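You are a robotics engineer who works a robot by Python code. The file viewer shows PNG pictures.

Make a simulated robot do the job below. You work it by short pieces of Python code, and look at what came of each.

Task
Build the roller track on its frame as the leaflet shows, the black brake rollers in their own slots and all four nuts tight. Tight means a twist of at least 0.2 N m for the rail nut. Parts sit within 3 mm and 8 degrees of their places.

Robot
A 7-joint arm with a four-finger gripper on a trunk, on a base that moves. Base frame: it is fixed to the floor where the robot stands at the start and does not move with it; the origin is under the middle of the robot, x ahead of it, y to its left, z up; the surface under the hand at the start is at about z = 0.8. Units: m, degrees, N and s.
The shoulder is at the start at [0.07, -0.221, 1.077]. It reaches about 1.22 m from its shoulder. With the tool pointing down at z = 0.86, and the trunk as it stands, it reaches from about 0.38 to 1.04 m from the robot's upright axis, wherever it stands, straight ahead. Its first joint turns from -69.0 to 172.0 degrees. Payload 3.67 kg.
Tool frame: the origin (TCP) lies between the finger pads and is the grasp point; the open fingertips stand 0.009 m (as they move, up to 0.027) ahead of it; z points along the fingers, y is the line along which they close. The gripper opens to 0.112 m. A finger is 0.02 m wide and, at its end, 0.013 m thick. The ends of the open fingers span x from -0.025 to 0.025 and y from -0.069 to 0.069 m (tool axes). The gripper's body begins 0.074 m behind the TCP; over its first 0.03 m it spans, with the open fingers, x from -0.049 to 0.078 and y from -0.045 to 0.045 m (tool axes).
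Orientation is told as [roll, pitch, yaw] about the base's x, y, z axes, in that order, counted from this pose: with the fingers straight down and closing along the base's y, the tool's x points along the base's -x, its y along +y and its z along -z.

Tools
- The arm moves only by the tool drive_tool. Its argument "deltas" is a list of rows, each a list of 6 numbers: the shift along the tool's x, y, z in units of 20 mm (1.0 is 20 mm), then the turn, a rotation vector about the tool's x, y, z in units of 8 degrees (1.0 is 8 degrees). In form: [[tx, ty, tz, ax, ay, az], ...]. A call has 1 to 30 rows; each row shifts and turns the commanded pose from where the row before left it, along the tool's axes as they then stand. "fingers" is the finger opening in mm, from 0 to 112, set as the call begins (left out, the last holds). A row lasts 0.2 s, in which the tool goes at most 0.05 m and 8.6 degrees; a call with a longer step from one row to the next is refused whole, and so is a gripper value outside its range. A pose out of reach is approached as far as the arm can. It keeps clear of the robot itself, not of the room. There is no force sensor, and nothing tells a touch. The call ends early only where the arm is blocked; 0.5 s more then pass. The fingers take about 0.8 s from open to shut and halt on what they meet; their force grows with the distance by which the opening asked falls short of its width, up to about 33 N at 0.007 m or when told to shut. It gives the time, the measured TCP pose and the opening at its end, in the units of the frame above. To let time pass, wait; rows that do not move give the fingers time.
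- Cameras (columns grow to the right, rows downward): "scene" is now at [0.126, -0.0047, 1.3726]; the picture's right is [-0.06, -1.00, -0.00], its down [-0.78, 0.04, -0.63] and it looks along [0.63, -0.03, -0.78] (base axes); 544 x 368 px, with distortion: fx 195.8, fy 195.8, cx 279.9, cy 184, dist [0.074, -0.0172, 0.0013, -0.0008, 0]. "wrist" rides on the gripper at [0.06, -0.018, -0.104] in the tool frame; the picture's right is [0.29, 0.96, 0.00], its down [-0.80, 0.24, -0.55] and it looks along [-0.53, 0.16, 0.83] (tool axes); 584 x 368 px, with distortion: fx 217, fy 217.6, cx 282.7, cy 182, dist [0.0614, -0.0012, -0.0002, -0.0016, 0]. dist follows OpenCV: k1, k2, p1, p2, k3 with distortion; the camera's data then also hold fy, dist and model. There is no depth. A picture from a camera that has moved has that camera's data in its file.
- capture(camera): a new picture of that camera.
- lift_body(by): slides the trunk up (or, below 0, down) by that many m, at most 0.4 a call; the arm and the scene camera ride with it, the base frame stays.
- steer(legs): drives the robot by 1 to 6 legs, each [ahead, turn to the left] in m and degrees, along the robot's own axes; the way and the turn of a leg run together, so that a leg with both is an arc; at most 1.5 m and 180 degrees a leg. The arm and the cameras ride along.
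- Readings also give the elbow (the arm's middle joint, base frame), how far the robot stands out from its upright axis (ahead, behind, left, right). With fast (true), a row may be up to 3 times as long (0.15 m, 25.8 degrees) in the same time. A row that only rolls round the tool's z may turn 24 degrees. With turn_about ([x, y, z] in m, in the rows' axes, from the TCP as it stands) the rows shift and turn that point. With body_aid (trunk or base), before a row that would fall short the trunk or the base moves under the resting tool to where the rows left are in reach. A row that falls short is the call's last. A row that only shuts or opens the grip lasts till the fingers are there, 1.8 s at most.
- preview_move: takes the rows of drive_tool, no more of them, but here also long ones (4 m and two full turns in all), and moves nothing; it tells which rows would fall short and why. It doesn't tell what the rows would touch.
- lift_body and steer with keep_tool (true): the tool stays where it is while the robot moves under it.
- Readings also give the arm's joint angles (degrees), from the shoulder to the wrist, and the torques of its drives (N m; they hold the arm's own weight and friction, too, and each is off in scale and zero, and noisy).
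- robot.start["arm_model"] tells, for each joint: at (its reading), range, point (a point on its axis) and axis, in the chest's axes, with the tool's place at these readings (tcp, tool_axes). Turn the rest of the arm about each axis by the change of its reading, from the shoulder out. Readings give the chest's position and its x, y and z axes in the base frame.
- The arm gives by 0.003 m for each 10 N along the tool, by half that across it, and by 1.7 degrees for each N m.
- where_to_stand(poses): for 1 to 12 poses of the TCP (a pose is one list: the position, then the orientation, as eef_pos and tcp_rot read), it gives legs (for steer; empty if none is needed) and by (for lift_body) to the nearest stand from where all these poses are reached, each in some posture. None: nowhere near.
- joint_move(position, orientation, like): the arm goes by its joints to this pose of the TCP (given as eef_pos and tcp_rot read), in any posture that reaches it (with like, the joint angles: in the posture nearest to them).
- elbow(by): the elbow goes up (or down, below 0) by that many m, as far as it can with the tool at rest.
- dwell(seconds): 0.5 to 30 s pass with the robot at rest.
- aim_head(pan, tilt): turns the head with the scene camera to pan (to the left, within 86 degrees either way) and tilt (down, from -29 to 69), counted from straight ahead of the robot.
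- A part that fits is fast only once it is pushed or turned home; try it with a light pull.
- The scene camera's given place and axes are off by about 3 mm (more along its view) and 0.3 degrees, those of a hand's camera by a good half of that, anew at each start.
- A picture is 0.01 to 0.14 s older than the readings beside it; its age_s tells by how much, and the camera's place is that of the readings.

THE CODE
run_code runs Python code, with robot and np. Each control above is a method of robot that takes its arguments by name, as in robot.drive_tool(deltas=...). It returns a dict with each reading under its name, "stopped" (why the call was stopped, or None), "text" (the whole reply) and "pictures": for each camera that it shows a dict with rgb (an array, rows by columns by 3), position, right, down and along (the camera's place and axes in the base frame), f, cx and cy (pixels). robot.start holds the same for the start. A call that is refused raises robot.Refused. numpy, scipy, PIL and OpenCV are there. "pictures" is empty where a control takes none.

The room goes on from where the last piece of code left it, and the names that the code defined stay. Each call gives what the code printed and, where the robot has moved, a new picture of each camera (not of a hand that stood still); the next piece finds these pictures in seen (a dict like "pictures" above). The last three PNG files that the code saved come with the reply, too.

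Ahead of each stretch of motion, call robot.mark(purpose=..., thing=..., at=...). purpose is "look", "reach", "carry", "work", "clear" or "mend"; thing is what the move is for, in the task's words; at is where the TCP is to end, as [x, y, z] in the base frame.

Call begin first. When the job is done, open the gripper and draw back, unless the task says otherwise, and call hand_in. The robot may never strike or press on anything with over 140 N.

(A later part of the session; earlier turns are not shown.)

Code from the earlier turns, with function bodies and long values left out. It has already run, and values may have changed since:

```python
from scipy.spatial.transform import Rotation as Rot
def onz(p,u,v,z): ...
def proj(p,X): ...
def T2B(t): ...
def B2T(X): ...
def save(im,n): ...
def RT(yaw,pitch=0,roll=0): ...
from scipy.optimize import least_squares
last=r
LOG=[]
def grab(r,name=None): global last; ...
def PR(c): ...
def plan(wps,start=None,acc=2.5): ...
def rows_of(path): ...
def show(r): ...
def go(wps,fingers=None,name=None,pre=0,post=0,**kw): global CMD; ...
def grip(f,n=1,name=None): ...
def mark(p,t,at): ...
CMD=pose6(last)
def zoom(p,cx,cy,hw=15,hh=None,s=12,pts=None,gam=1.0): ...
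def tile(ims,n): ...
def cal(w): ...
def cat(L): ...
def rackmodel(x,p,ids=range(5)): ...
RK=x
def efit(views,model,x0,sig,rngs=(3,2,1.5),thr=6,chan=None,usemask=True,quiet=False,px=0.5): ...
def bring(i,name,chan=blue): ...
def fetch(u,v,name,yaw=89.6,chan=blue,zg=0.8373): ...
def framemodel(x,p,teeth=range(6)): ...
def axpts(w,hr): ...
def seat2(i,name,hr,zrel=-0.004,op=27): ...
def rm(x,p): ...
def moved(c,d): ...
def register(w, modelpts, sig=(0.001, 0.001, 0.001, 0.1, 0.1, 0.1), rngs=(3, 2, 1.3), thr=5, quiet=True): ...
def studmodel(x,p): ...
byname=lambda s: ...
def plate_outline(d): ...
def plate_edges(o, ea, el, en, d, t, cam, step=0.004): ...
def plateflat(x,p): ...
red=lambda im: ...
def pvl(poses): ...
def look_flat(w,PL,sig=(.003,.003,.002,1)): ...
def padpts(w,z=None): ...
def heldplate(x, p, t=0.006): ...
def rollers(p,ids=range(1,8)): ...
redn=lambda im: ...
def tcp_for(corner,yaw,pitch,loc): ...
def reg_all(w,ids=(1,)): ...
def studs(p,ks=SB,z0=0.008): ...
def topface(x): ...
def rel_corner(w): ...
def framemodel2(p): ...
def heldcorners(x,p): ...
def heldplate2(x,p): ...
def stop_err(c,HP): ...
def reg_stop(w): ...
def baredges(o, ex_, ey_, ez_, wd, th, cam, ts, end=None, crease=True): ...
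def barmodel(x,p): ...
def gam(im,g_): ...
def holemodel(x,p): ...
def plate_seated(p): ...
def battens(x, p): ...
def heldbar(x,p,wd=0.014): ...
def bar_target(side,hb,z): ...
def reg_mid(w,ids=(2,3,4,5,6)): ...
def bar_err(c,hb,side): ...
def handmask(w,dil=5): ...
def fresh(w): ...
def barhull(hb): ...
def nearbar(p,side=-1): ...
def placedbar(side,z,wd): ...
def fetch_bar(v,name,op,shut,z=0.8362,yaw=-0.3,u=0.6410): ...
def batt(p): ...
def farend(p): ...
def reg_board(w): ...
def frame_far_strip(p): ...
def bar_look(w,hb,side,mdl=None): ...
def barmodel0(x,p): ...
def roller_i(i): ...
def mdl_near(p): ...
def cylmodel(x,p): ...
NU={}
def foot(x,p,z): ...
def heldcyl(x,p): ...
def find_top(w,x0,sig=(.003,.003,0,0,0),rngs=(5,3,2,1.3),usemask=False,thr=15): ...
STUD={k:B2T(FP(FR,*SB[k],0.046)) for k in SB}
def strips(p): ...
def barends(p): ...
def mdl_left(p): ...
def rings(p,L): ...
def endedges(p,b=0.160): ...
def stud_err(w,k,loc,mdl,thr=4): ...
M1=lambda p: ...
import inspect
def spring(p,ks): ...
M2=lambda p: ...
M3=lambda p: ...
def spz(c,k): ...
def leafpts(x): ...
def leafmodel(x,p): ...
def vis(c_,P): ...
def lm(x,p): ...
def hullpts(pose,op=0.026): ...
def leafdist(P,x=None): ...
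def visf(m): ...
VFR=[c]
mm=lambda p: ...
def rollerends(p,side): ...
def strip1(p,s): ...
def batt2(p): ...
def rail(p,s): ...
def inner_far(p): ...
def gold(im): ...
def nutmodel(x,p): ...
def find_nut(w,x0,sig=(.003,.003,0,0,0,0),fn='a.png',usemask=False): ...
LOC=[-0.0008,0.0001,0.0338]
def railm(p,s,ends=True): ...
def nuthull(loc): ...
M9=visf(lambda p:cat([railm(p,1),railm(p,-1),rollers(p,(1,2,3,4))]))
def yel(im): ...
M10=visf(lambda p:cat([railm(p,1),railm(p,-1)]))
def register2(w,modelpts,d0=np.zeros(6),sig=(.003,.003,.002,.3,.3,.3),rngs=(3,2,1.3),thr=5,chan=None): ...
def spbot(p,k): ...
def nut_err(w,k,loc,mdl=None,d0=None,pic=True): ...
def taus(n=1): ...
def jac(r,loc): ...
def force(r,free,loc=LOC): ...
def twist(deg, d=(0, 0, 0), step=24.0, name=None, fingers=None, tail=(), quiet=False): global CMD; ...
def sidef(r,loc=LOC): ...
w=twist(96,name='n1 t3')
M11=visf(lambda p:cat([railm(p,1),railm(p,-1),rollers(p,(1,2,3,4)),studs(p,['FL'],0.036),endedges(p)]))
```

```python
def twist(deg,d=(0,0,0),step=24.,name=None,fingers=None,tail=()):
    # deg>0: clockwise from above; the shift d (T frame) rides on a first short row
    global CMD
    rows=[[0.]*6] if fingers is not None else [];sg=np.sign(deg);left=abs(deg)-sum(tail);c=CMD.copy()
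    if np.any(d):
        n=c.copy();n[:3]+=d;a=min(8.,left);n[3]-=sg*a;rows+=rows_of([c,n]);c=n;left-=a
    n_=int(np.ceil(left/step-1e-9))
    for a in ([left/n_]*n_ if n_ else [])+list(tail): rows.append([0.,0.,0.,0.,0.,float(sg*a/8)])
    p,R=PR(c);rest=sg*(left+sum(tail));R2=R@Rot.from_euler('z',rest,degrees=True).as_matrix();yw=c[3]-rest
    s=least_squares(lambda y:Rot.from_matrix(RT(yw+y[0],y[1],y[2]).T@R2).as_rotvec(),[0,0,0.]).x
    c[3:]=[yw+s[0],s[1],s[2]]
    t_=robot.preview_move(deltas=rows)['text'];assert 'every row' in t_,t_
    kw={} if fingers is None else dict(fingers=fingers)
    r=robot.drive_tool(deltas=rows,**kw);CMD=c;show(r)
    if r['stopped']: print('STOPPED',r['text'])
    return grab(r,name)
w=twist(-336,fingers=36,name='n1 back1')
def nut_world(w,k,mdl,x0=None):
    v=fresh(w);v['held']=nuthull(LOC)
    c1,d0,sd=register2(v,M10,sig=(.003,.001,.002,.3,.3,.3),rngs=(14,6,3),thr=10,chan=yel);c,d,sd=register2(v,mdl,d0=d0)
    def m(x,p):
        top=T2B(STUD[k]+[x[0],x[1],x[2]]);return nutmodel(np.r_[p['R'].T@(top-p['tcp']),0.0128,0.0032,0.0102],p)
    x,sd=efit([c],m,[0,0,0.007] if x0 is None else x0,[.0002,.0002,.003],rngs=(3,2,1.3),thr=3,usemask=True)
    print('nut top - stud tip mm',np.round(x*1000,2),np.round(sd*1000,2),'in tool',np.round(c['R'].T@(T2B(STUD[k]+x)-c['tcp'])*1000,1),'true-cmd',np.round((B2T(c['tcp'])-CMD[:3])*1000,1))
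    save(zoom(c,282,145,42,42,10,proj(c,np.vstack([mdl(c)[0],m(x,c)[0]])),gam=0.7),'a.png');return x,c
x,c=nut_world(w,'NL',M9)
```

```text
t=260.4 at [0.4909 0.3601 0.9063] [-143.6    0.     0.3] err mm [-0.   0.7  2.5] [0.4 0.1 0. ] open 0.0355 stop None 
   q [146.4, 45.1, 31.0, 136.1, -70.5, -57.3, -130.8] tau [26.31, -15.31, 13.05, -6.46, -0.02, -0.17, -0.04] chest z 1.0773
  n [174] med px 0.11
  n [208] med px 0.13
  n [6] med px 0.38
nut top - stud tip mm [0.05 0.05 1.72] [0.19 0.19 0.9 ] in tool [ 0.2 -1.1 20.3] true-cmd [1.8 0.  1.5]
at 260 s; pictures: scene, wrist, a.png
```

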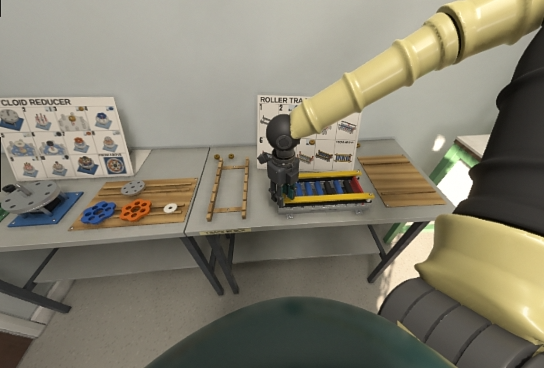

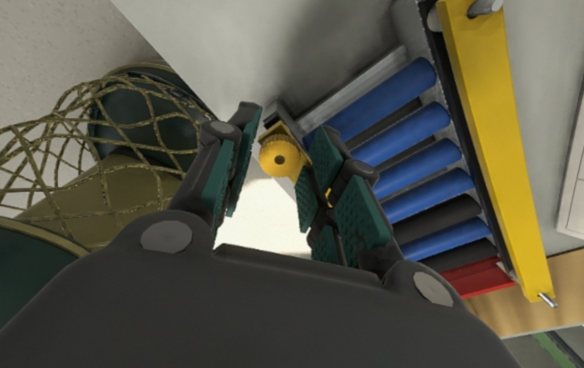

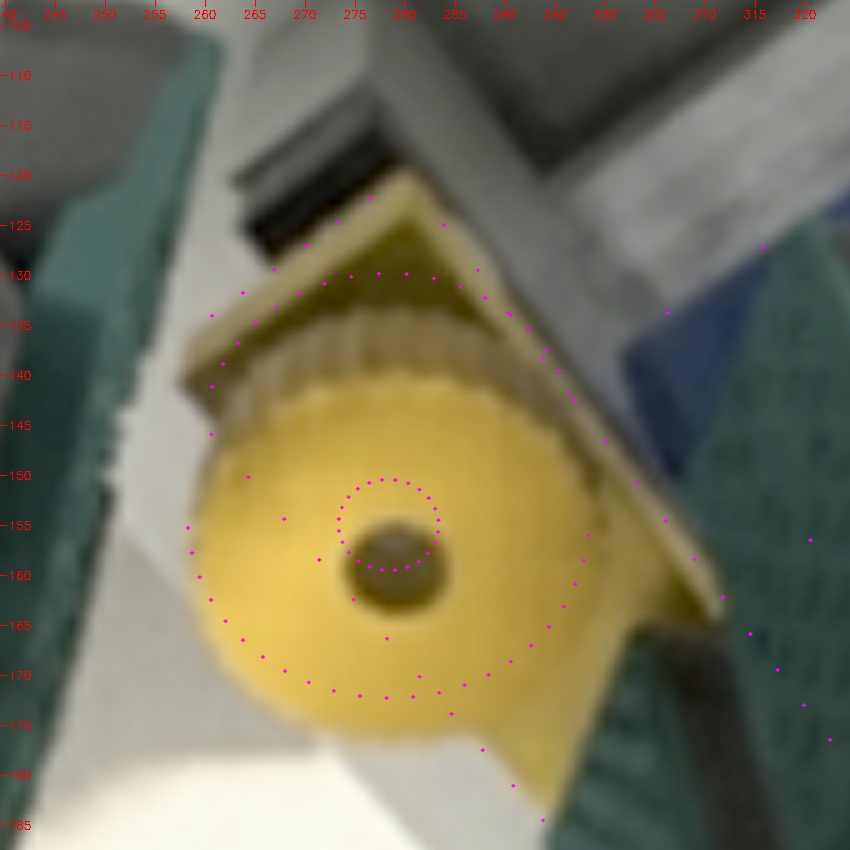

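```python
def nut_world(w,k,mdl,x0=None,pic=True):
    v=fresh(w);v['held']=nuthull(LOC)
    c1,d0,sd=register2(v,M10,sig=(.003,.001,.002,.3,.3,.3),rngs=(14,6,3),thr=10,chan=yel);c,d,sd=register2(v,mdl,d0=d0);c['held']=None
    def m(x,p):
        top=T2B(STUD[k]+[x[0],x[1],x[2]]);return nutmodel(np.r_[p['R'].T@(top-p['tcp']),0.0128,0.0032,0.0102],p)
    x,sd=efit([c],m,[0,0,0.007] if x0 is None else x0,[.0004,.0004,.003],rngs=(3,2,1.3),thr=3,usemask=True)
    print('nut top - stud tip mm',np.round(x*1000,2),np.round(sd*1000,2),'in tool',np.round(c['R'].T@(T2B(STUD[k]+x)-c['tcp'])*1000,1),'true-cmd',np.round((B2T(c['tcp'])-CMD[:3])*1000,1))
    if pic: save(zoom(c,282,145,42,42,10,proj(c,np.vstack([mdl(c)[0],m(x,c)[0]])),gam=0.7),'a.png')
    return x,c
x,c=nut_world(w,'NL',M9)
```

```text
n [170] med px 0.1
  n [208] med px 0.13
  n [58] med px 0.08
nut top - stud tip mm [ 0.35 -0.5   7.29] [0.16 0.18 0.45] in tool [ 0.1 -0.5 14.8] true-cmd [1.8 0.1 1.6]
at 260 s; pictures: a.png
```

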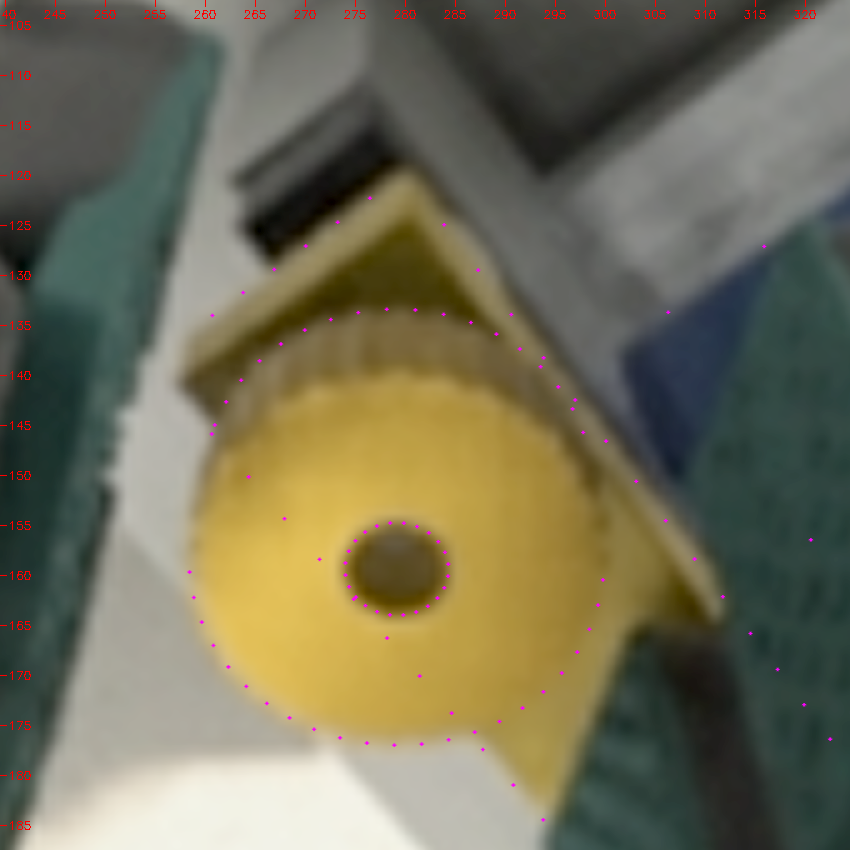

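```python
w=twist(168,fingers=17.5,name='n1 t4')
assert abs(last['joint torques'][6])<0.25
w=twist(168,name='n1 t5')
e,c=nut_err(w,'NL',LOC,M11,pic=False)
print('side',np.round(sidef(last),1))
```

```text
t=262.9 at [0.4915 0.3597 0.9055] [47.9  0.   0. ] err mm [0.6 0.3 1.7] [-0.1 -0.2  0.2] open 0.0234 stop None 
   q [158.3, 16.3, 8.8, 135.8, -39.1, -29.9, 9.9] tau [25.8, -6.06, 6.11, -7.51, 0.12, -0.97, -0.06] chest z 1.0767
t=264.6 at [0.4917 0.3607 0.9051] [-120.2   -0.1    0.1] err mm [0.8 1.3 1.3] [-0.2  0.1 -0.1] open 0.0234 stop None 
   q [158.8, -14.4, -7.1, 136.0, 34.9, -28.4, 107.3] tau [26.08, 6.14, -1.65, -8.9, 0.23, -0.69, -0.02] chest z 1.0764
  n [74] med px 0.16
  n [108] med px 0.14
nut bottom - stud tip mm [ -0.4  -1.  -12.1] lean [-0.01 -0.15] true-cmd [1.3 0.7 1.2] d [ 0.9 -1.8  0. ] [ 0.21 -0.04  0.4 ]
side [-1.2  2.6]
at 265 s; pictures: scene, wrist
```

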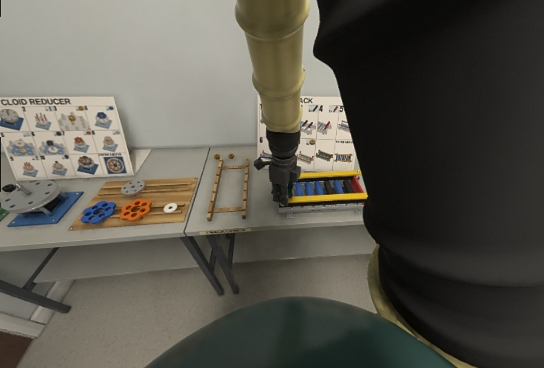

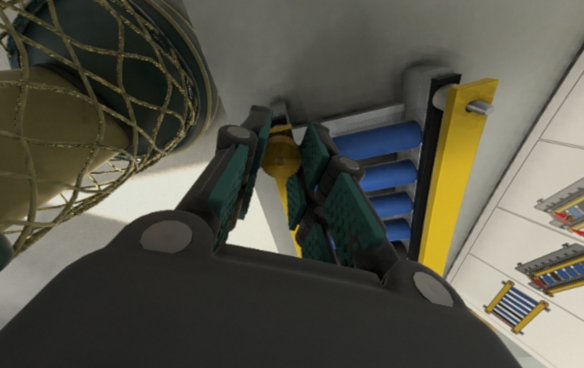

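```python
w=twist(-336,fingers=36,name='n1 back2')
x,c=nut_world(w,'NL',M9)
wa=[l for l in LOG if l['name']=='n1 back1'][0]
save(tile([zoom(wa,282,145,32,32,10,gam=0.8),zoom(c,282,145,32,32,10,gam=0.8)],2),'b.png')
```

```text
t=268.3 at [0.4916 0.3594 0.9047] [-144.     0.1    0.1] err mm [0.7 0.  0.9] [ 0.   0.2 -0.2] open 0.0366 stop None 
   q [145.9, 45.6, 31.8, 136.1, -70.7, -57.9, -130.4] tau [25.97, -15.11, 13.05, -6.61, -0.12, -0.19, -0.1] chest z 1.0772
  n [172] med px 0.1
  n [210] med px 0.13
  n [57] med px 0.1
nut top - stud tip mm [ 0.22 -0.42  6.82] [0.17 0.19 0.48] in tool [ 0.1  0.4 16. ] true-cmd [1.2 0.8 2.3]
at 268 s; pictures: scene, wrist, a.png, b.png
```

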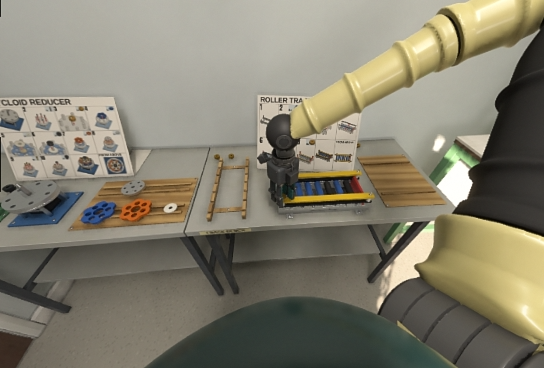

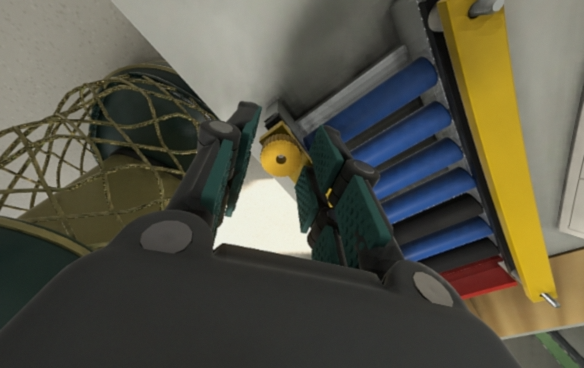

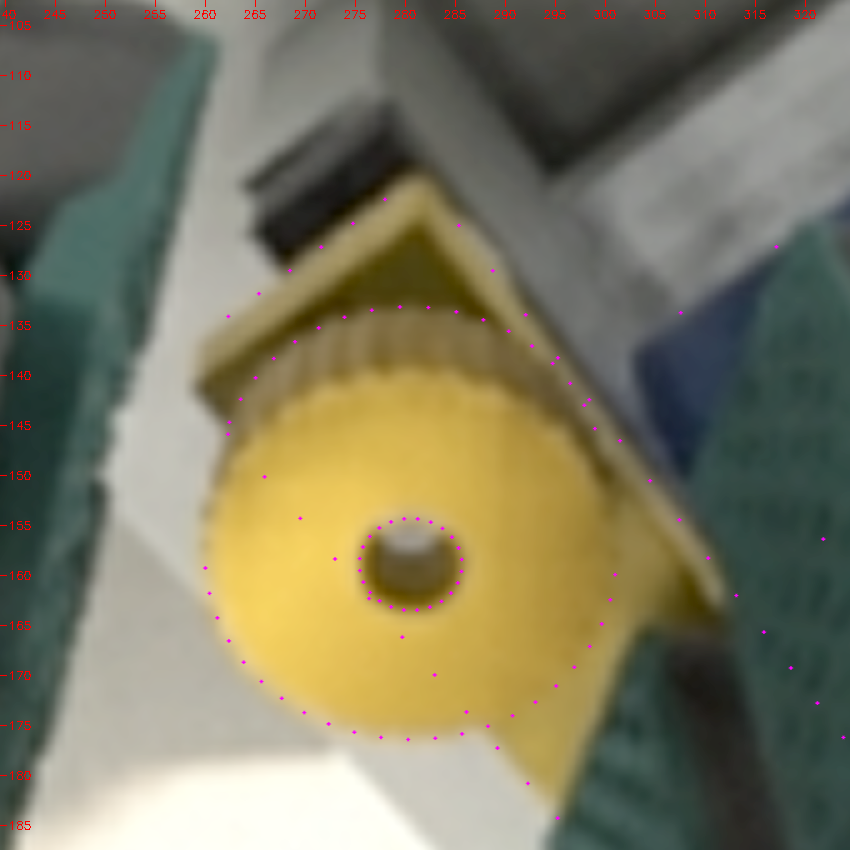

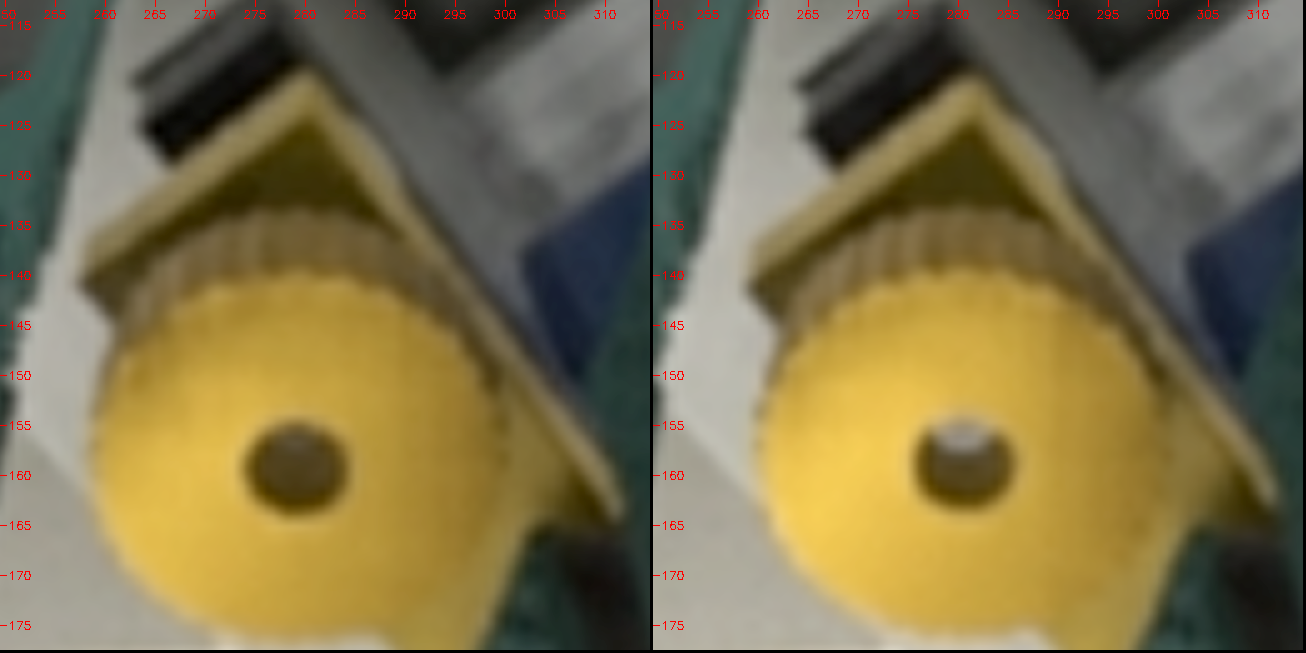

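```python
w=twist(168,(0,0,-0.0007),fingers=17.5,name='n1 t6')
if abs(last['joint torques'][6])<0.22:
    w=twist(168,name='n1 t7')
print('side',np.round(sidef(last),1))
```

```text
t=270.8 at [0.4917 0.3606 0.9046] [47.4 -0.1  0. ] err mm [0.8 1.2 1.5] [-0.6 -0.3  0.2] open 0.0237 stop None 
   q [158.3, 16.9, 9.2, 135.9, -40.2, -30.2, 11.2] tau [24.96, -7.02, 5.74, -7.15, 0.03, -0.86, -0.05] chest z 1.0757
t=272.6 at [0.4923 0.3587 0.9045] [-120.3    0.2    0.1] err mm [ 1.4 -0.7  1.4] [-0.3  0.4 -0.1] open 0.0237 stop None 
   q [158.8, -13.6, -6.6, 136.0, 33.6, -27.7, 108.7] tau [26.32, 6.32, -2.07, -8.57, 0.07, -0.63, -0.12] chest z 1.0768
side [-1.2  1.3]
at 273 s; pictures: scene, wrist
```

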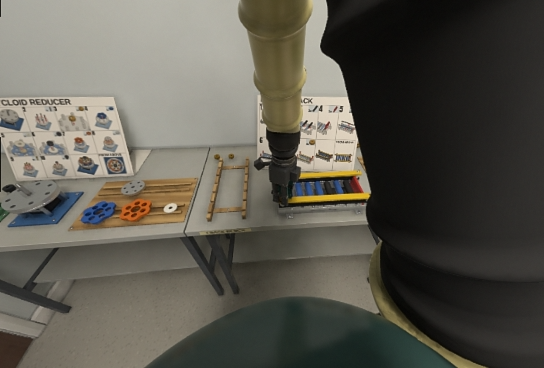

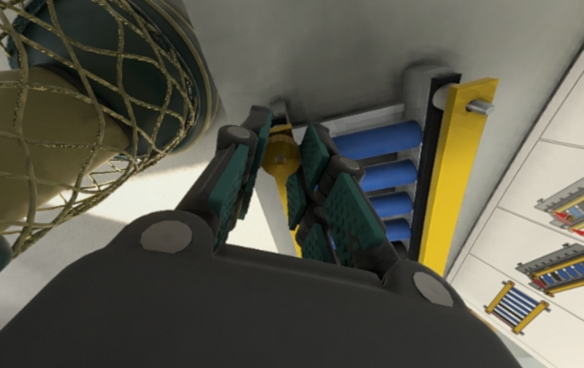

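```python
w=twist(-336,fingers=36,name='n1 back3')
x,c=nut_world(w,'NL',M9,pic=False)
save(tile([zoom(l,282,145,30,30,8,gam=0.8) for l in LOG if l['name'] and l['name'].startswith('n1 back')],3),'b.png')
```

```text
t=276.3 at [0.4903 0.3602 0.906 ] [-143.8   -0.1   -0.1] err mm [-0.6  0.8  2.9] [ 0.2  0.1 -0.4] open 0.0365 stop None 
   q [145.7, 45.8, 32.1, 135.9, -70.4, -58.3, -130.7] tau [26.18, -15.23, 13.23, -6.6, 0.03, -0.17, 0.0] chest z 1.0763
  n [173] med px 0.11
  n [212] med px 0.13
  n [57] med px 0.14
nut top - stud tip mm [ 0.18 -0.43  5.55] [0.17 0.19 0.48] in tool [-0.1  0.3 17. ] true-cmd [1.5 0.9 2.8]
at 276 s; pictures: scene, wrist, b.png
```

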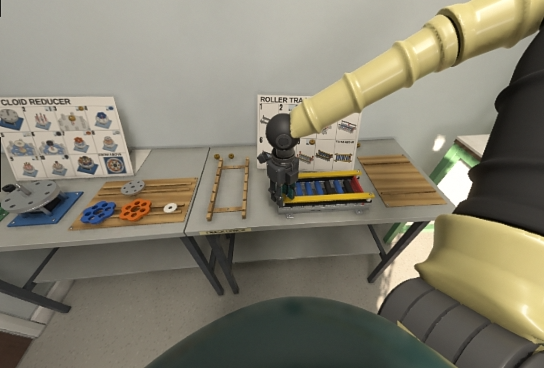

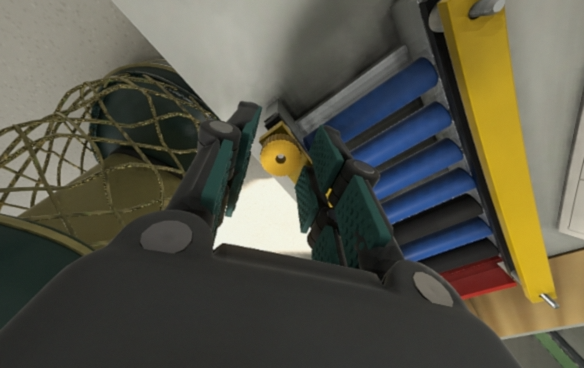

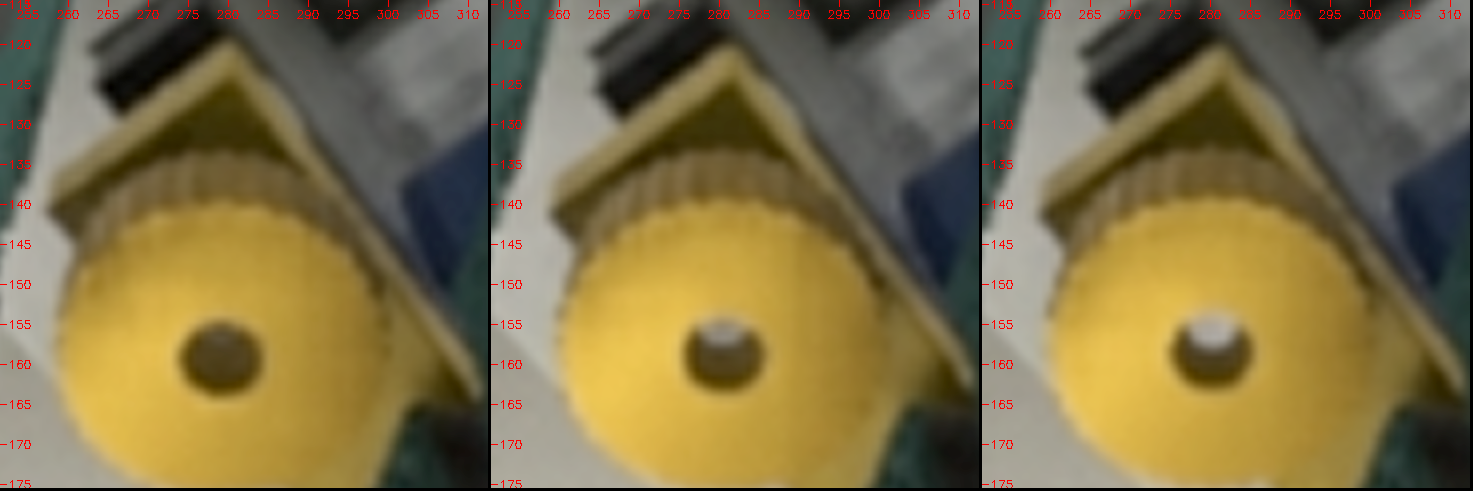

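```python
w=twist(112,(0,0,-0.0007),fingers=17.5,name='n1 t8')
tot=112
while abs(last['joint torques'][6])<0.22 and tot<330:
    w=twist(112,name='n1 t9');tot+=112
print(tot,'side',np.round(sidef(last),1))
```

```text
t=278.3 at [0.4919 0.3611 0.9042] [103.8   0.   -0.1] err mm [1.  1.7 1.8] [-0.2 -0.3 -0.2] open 0.0233 stop None 
   q [154.7, 30.4, 17.8, 136.0, -58.5, -41.7, -28.1] tau [24.71, -11.05, 8.51, -6.55, 0.07, -1.23, -0.25] chest z 1.0773
112 side [-1.7 -3.5]
at 278 s; pictures: scene, wrist
```

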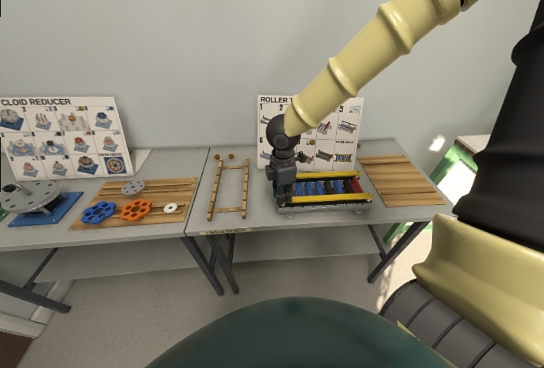

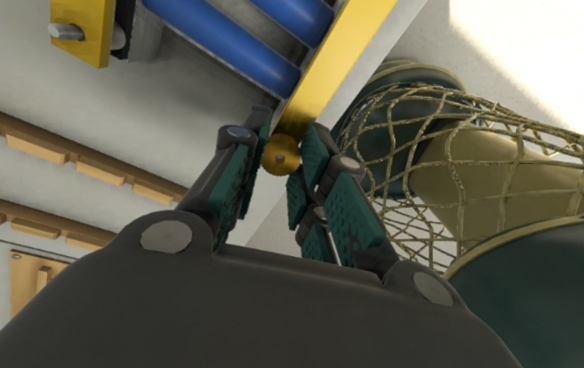

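```python
r=robot.capture(camera='wrist');print(r.keys())
def tau7(n=3):
    T_=np.array([robot.dwell(seconds=0.5)['joint torques'] for _ in range(n)]);print('tau5-7',T_[:,4:].T.tolist());return T_[:,6].mean()
print(tau7(3))
```

```text
dict_keys(['stopped', 'text', 'taken', 'pictures'])
tau5-7 [[0.25, 0.18, 0.32], [-0.64, -0.8, -0.83], [-0.07, -0.01, -0.03]]
-0.03666666666666667
at 280 s; pictures: scene, wrist
```

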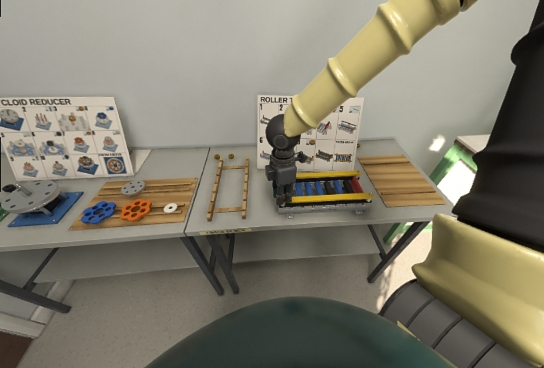

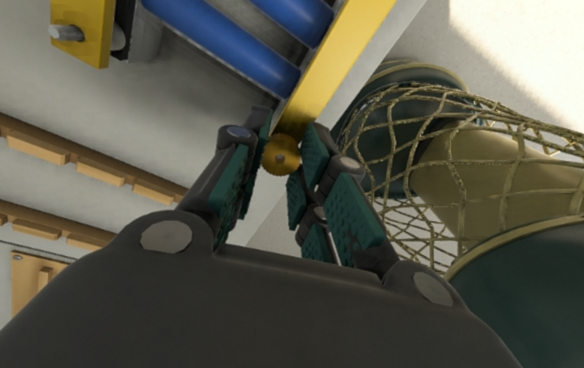

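```python
while last['joint torques'][6]<0.13 and tot<330:
    w=twist(112,name='n1 t9');tot+=112
print(tot,'side',np.round(sidef(last),1))
```

```text
t=281.3 at [0.4928 0.3591 0.9053] [-8.3 -0.2  0.1] err mm [ 1.9 -0.3  2.9] [-0.3 -0.2  0.4] open 0.0233 stop None 
   q [159.3, 7.3, 4.0, 136.0, -19.9, -24.7, 47.9] tau [24.07, -2.68, 3.5, -6.3, 0.24, -1.2, -0.08] chest z 1.0774
t=282.7 at [0.4911 0.3596 0.9046] [-120.2    0.     0.3] err mm [0.2 0.2 2.2] [-0.2  0.3  0.2] open 0.0233 stop None 
   q [158.8, -12.8, -6.1, 136.1, 31.6, -27.0, 110.6] tau [25.91, 6.07, -1.87, -8.71, 0.13, -0.89, -0.02] chest z 1.0773
336 side [-2.2  2. ]
at 283 s; pictures: scene, wrist
```

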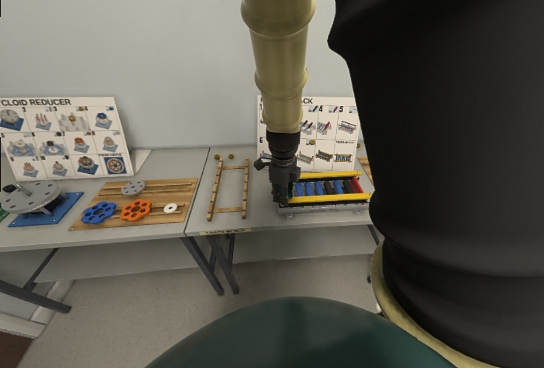

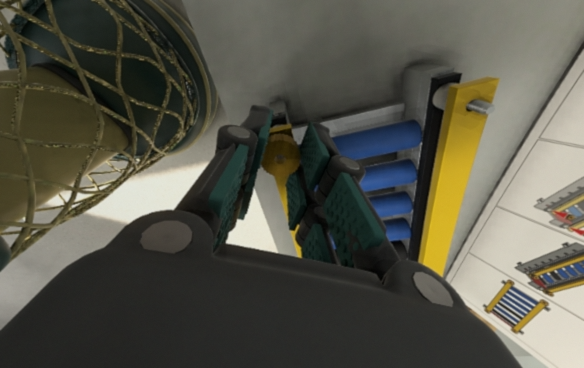

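```python
w=twist(-336,fingers=36,name='n1 back4')
x,c=nut_world(w,'NL',M9,pic=False)
save(tile([zoom(l,282,145,28,28,7,gam=0.8) for l in LOG if l['name'] and l['name'].startswith('n1 back')],4),'b.png')
s=robot.capture(camera='scene')['pictures']['scene'];save(zoom(s,286,192,22,22,16,gam=0.7),'a.png')
```

```text
t=286.4 at [0.4918 0.359  0.9037] [-143.7    0.     0.3] err mm [ 0.9 -0.4  1.3] [0.3 0.2 0.1] open 0.0357 stop None 
   q [145.1, 46.2, 32.7, 136.1, -71.3, -58.8, -130.1] tau [26.44, -14.88, 13.51, -6.55, -0.01, -0.18, -0.02] chest z 1.0773
  n [171] med px 0.11
  n [209] med px 0.12
  n [58] med px 0.15
nut top - stud tip mm [ 0.31 -0.34  4.61] [0.18 0.2  0.49] in tool [ 0.3  0.3 16.4] true-cmd [1.2 0.8 1.9]
at 286 s; pictures: scene, wrist, b.png, a.png
```

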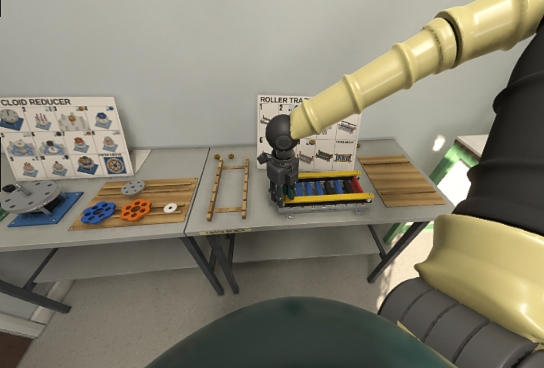

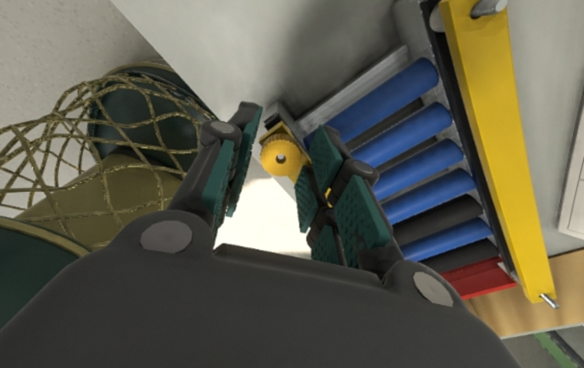

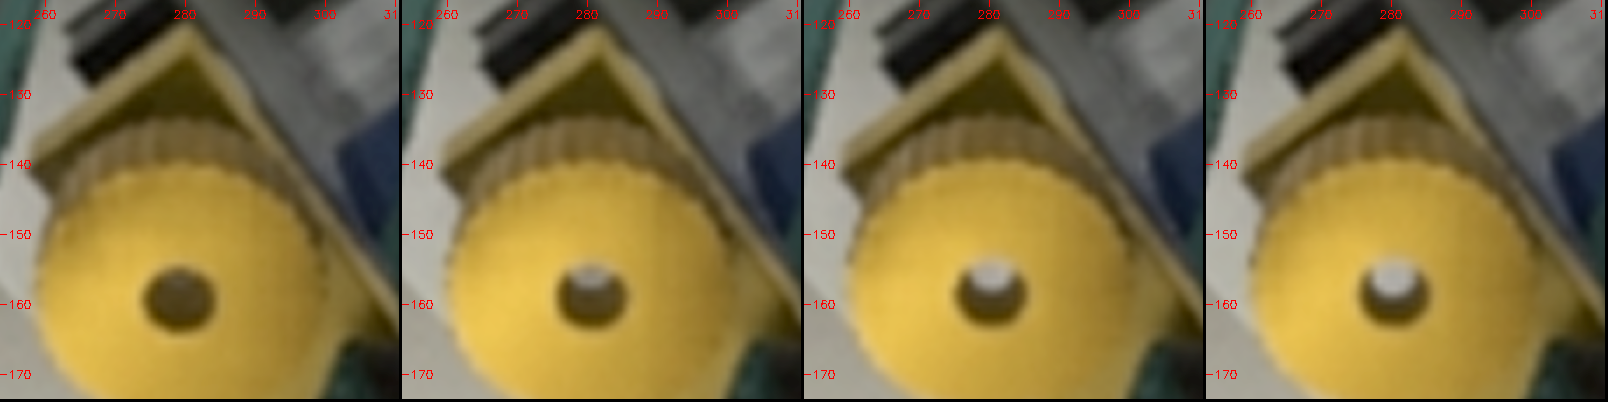

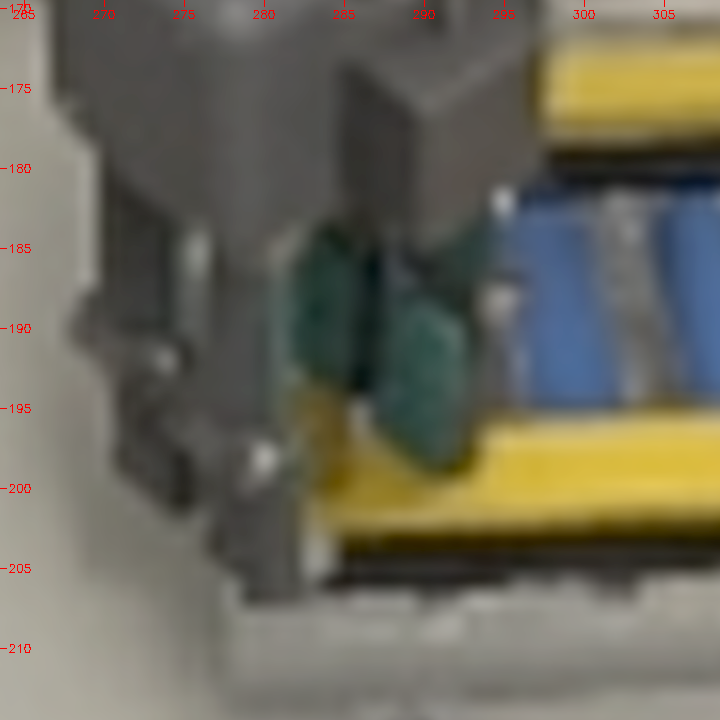

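```python
w=twist(96,(0,0,-0.0004),fingers=17.5,name='n1 t10')
tot=96
while last['joint torques'][6]<0.13 and tot<330:
    w=twist(80,name='n1 t11');tot+=80
print(tot,'side',np.round(sidef(last),1))
```

```text
t=288.3 at [0.4931 0.3604 0.9039] [120.   -0.   -0.1] err mm [2.2 1.  1.9] [-0.  -0.2 -0.3] open 0.023 stop None 
   q [153.1, 34.3, 20.6, 136.0, -62.1, -45.3, -41.3] tau [24.95, -12.04, 9.9, -6.64, 0.28, -0.44, -0.04] chest z 1.0766
t=289.5 at [0.4934 0.3605 0.9036] [40.2  0.1 -0. ] err mm [2.5 1.1 1.6] [ 0.2 -0.1  0.2] open 0.023 stop None 
   q [157.9, 17.6, 9.6, 135.9, -41.4, -30.8, 19.8] tau [25.67, -5.9, 6.65, -7.8, 0.16, -0.43, -0.04] chest z 1.0768
t=290.7 at [0.4933 0.3603 0.9034] [-39.5   0.2   0.3] err mm [2.4 0.9 1.4] [0.5 0.3 0.6] open 0.023 stop None 
   q [159.4, 2.4, 1.4, 136.0, -6.2, -23.4, 65.8] tau [26.06, 0.37, 2.05, -7.24, 0.28, -0.83, 0.35] chest z 1.077
256 side [-3.5  1.9]
at 291 s; pictures: scene, wrist
```

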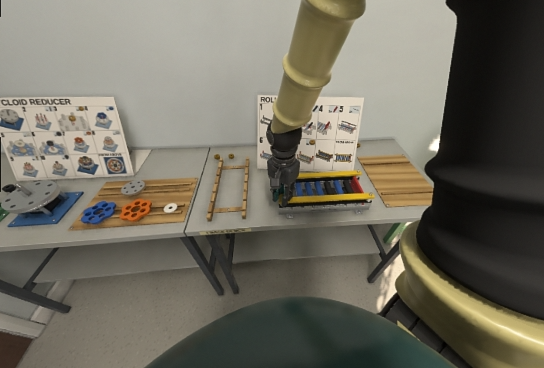

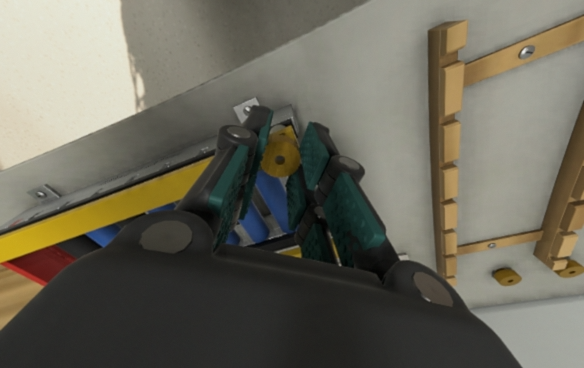

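```python
w0=fresh(w)
w=twist(10,fingers=14,step=3.5,name='n1 snug')
print(tau7(2))
save(tile([zoom(l,282,150,30,30,10,gam=0.7) for l in (w0,fresh(w))],2),'a.png')
```

```text
t=291.9 at [0.492  0.3597 0.903 ] [-49.5  -0.1   0.2] err mm [1.1 0.3 1. ] [0.5 0.1 0.4] open 0.023 stop None 
   q [159.4, 0.6, 0.6, 136.1, -2.1, -23.1, 72.0] tau [25.66, -0.43, 0.34, -7.27, 0.12, -0.96, 0.36] chest z 1.0775
tau5-7 [[0.16, 0.1], [-0.74, -0.89], [0.21, 0.11]]
0.16
at 293 s; pictures: scene, wrist, a.png
```

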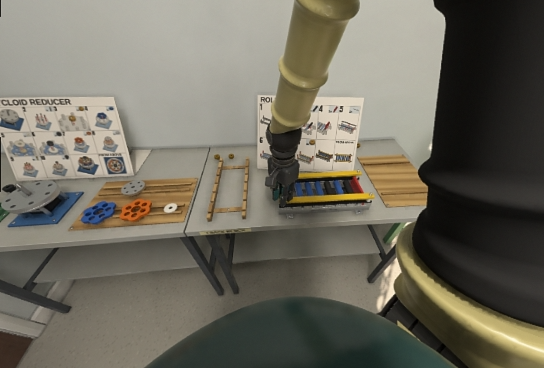

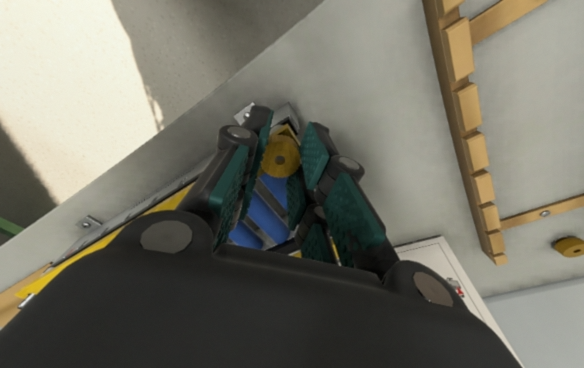

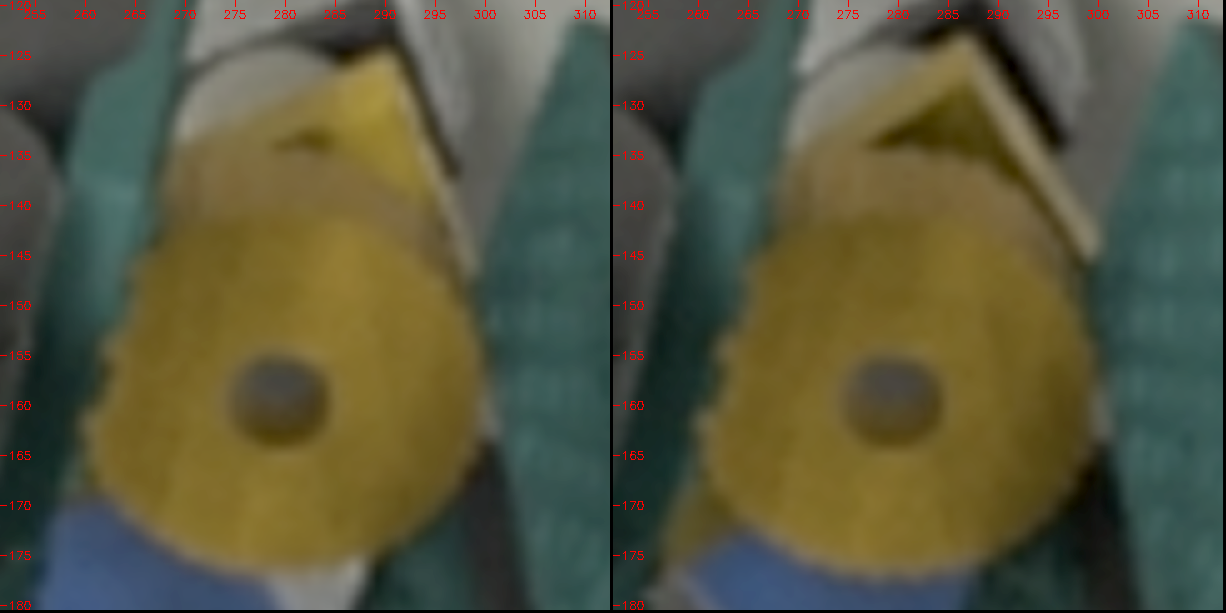

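```python
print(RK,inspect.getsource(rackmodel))
cs=[cal(l) for l in LOG if l['name'] in('n1 t11','n1 snug')][-2:]+[VFR[0]]
ims=[]
for c_ in cs:
    Q=T2B(np.array([NU['n2'][:3],NU['n3'][:3],[0.81,0.62,0.821],[0.81,0.61,0.821],[0.81,0.503,0.821]]));q_=proj(c_,Q);ims.append(zoom(c_,*q_[:2].mean(0),55,35,5,q_))
save(tile(ims,2),'a.png')
n=NU['n2'];hv=[n[0]+0.0005,n[1]-0.001,0.857,30,0,0]
P=[([CMD[0],CMD[1],0.935],dict(v=0.15,b=0.012)),([0.70,0.55,0.93,15,0,0],dict(b=0.06)),([hv[0],hv[1],0.895,30,0,0],dict(b=0.03)),(hv,dict(v=0.12))]
pth=plan(P);print(np.round(pth[::2,:4],3));print(np.round([leafdist(hullpts(p_)).min() for p_ in pth],3))
print(robot.preview_move(deltas=rows_of(pth))['text'])
```

```text
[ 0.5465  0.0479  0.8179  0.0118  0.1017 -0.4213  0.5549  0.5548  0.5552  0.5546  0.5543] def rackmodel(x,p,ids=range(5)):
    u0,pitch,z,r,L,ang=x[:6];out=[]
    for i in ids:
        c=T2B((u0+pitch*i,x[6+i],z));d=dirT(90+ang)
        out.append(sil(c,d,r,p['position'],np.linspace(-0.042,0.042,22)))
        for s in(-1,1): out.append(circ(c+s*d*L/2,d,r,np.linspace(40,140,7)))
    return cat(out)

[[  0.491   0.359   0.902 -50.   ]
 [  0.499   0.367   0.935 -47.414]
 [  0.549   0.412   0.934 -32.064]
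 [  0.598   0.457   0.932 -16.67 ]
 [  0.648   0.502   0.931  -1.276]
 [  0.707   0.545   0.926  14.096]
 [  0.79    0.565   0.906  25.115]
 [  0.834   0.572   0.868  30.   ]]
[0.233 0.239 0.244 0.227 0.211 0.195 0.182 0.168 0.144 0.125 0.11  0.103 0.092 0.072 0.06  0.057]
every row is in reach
at 293 s; pictures: scene, wrist, a.png
```

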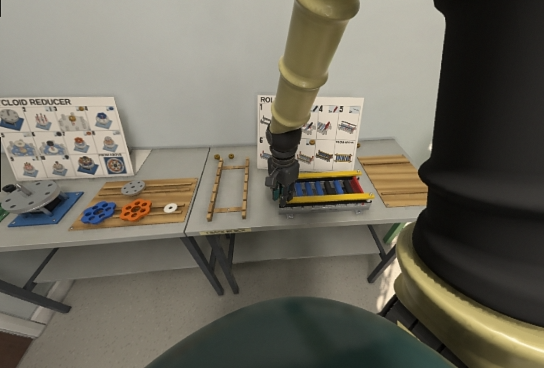

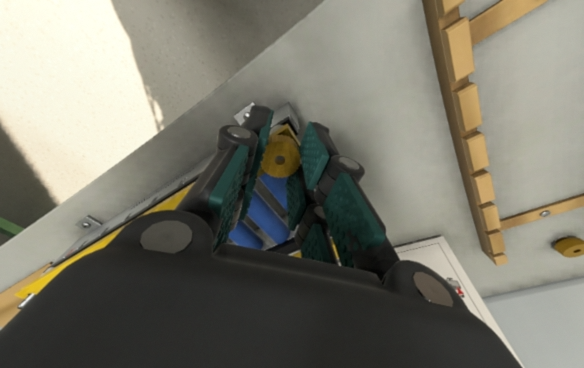

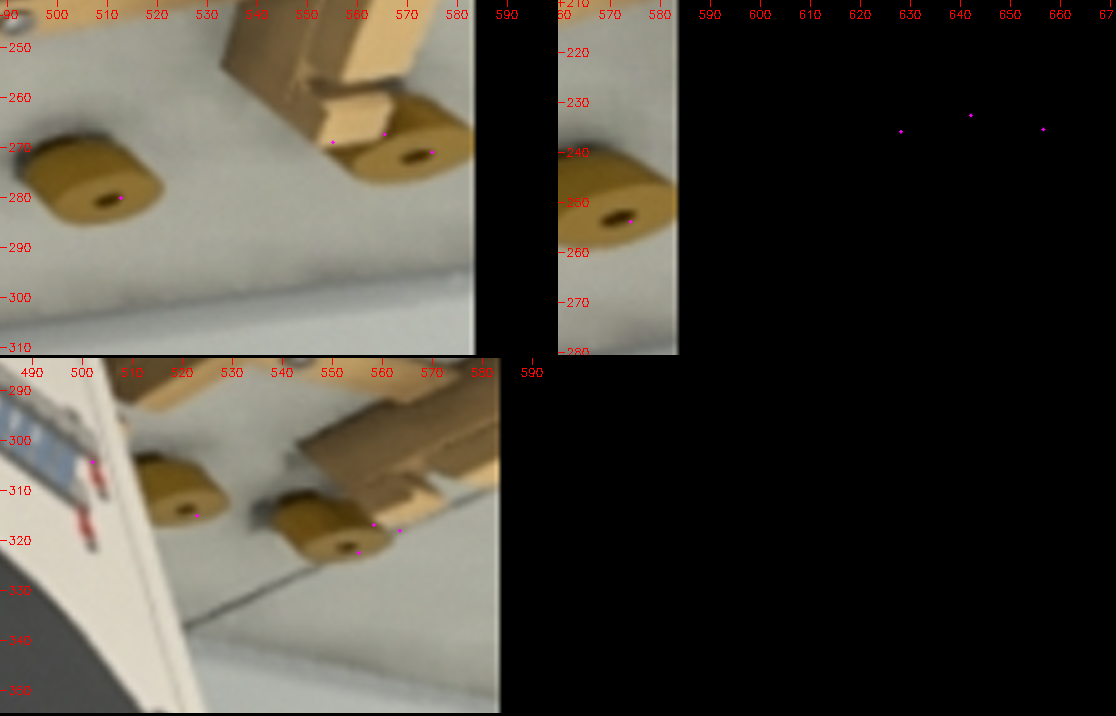

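```python
mark("clear","first brass nut",CMD)
w=grip(37,name='n1 open')
mark("reach","second brass nut",(hv[0],hv[1],0.831))
w=go(P,name='above n2')
c=cal(fresh(w));x0=c['R'].T@(T2B(np.r_[NU['n2'][:2],0.8142])-c['tcp']);print(x0)
x,c=find_nut(w,[*x0,0.0128,0.0032,0.0102],(.003,.003,0,0,0,0))
VN2=[c]
```

```text
t=293.7 at [0.4908 0.3596 0.9042] [-50.2  -0.1   0.2] err mm [-0.1  0.2  2.2] [-0.2  0.1  0.4] open 0.0367 stop None 
   q [159.5, 0.5, 0.6, 136.2, -1.7, -23.1, 72.4] tau [24.98, -0.55, 1.06, -8.66, -0.01, -0.34, -0.14] chest z 1.0775
t=297.1 at [0.8332 0.574  0.8597] [29.9  0.   0. ] err mm [-0.7  2.   2.7] [-0.1  0.   0. ] open 0.0367 stop None 
   q [123.3, 7.9, 21.5, 74.5, -27.5, -54.7, 12.9] tau [46.84, -0.33, 7.51, -11.53, -0.12, -0.21, -0.03] chest z 1.0763
[ 0.0001 -0.      0.0455]
  n [64] med px 0.11
nut in tool [0.0006 0.0002 0.0455 0.0128 0.0032 0.0102] [0.0001 0.0001 0.     0.     0.     0.    ]
at 297 s; pictures: scene, wrist, a.png
```

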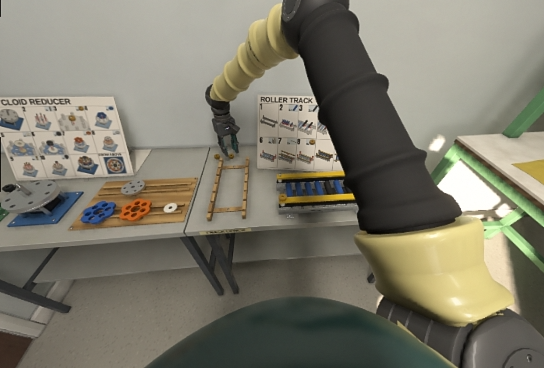

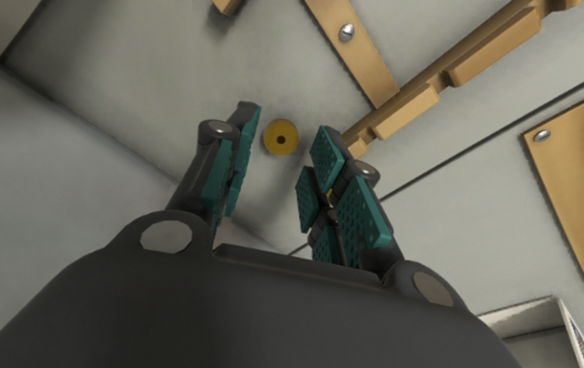

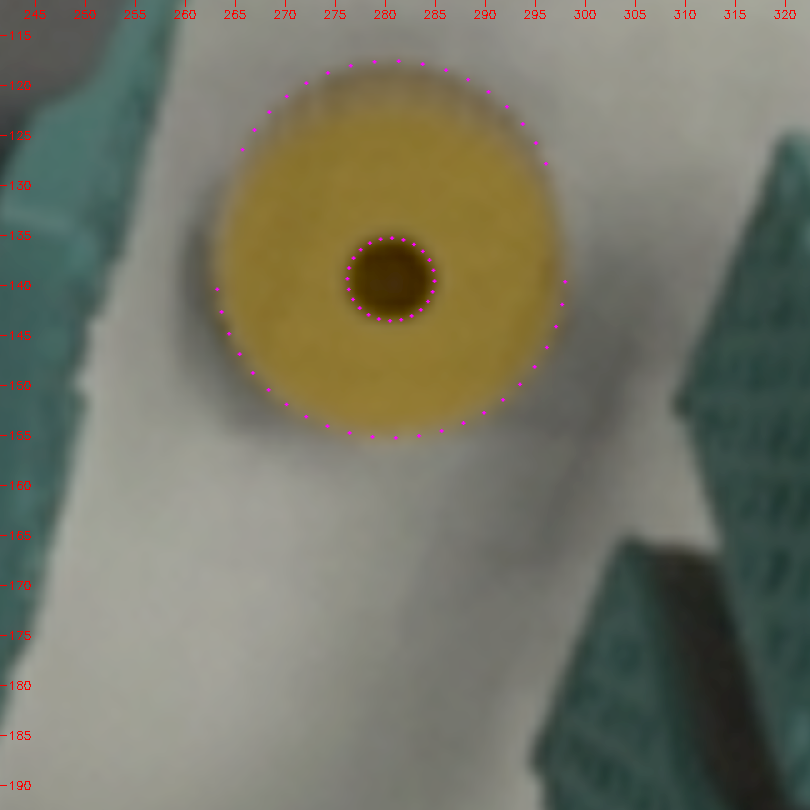

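```python
def onzp(c,px,z): return onz(c,*px,z) if onz.__code__.co_argcount==4 else onz(c,px,z)
print('rack end in tool',np.round(c['R'].T@(onzp(c,(347,146),0.821)-c['tcp']),4),np.round(c['R'].T@(onzp(c,(356,158),0.821)-c['tcp']),4))
def to_nut(c,x,zt=0.0170,xt=-0.0003):
    t=CMD.copy();t[:3]+=B2T(c['R']@np.array([x[0]-xt,x[1],x[2]-zt]));return list(t)
w=go([(to_nut(c,x),dict(v=0.05))],name='at n2')
x,c=find_nut(w,[0,0,0.0170,0.0128,0.0032,0.0102],(.003,.003,0,0,0,0),fn='b.png')
assert np.hypot(x[0],x[1])<0.002
w=grip(14,name='grip n2')
x,c=find_nut(w,[x[0],0,0.0170,0.0128,0.0032,0.0102],(.003,.003,0,0,0,0),usemask=True)
```

```text
rack end in tool [0.0121 0.0461 0.0387] [0.0053 0.0567 0.0387]
t=298.3 at [0.8324 0.5726 0.8299] [29.8 -0.1  0. ] err mm [-0.6  0.9  1.4] [-0.2 -0.1  0. ] open 0.0367 stop None 
   q [121.4, 8.1, 21.8, 74.7, -28.9, -52.9, 13.9] tau [46.94, 0.47, 7.98, -11.64, -0.06, -0.21, -0.09] chest z 1.0778
  n [63] med px 0.1
nut in tool [-0.0008 -0.      0.017   0.0128  0.0032  0.0102] [0.0001 0.0001 0.     0.     0.     0.    ]
t=298.9 at [0.8327 0.5723 0.8296] [29.8 -0.1  0. ] err mm [-0.3  0.6  1.1] [-0.2 -0.1  0. ] open 0.0233 stop None 
   q [121.3, 8.1, 21.8, 74.7, -28.9, -52.9, 13.8] tau [47.24, 0.19, 8.14, -11.39, -0.12, -0.22, -0.03] chest z 1.0778
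  n [44] med px 0.09
nut in tool [-0.0008  0.      0.017   0.0128  0.0032  0.0102] [0.0001 0.0001 0.     0.     0.     0.    ]
at 299 s; pictures: scene, wrist, b.png, a.png
```

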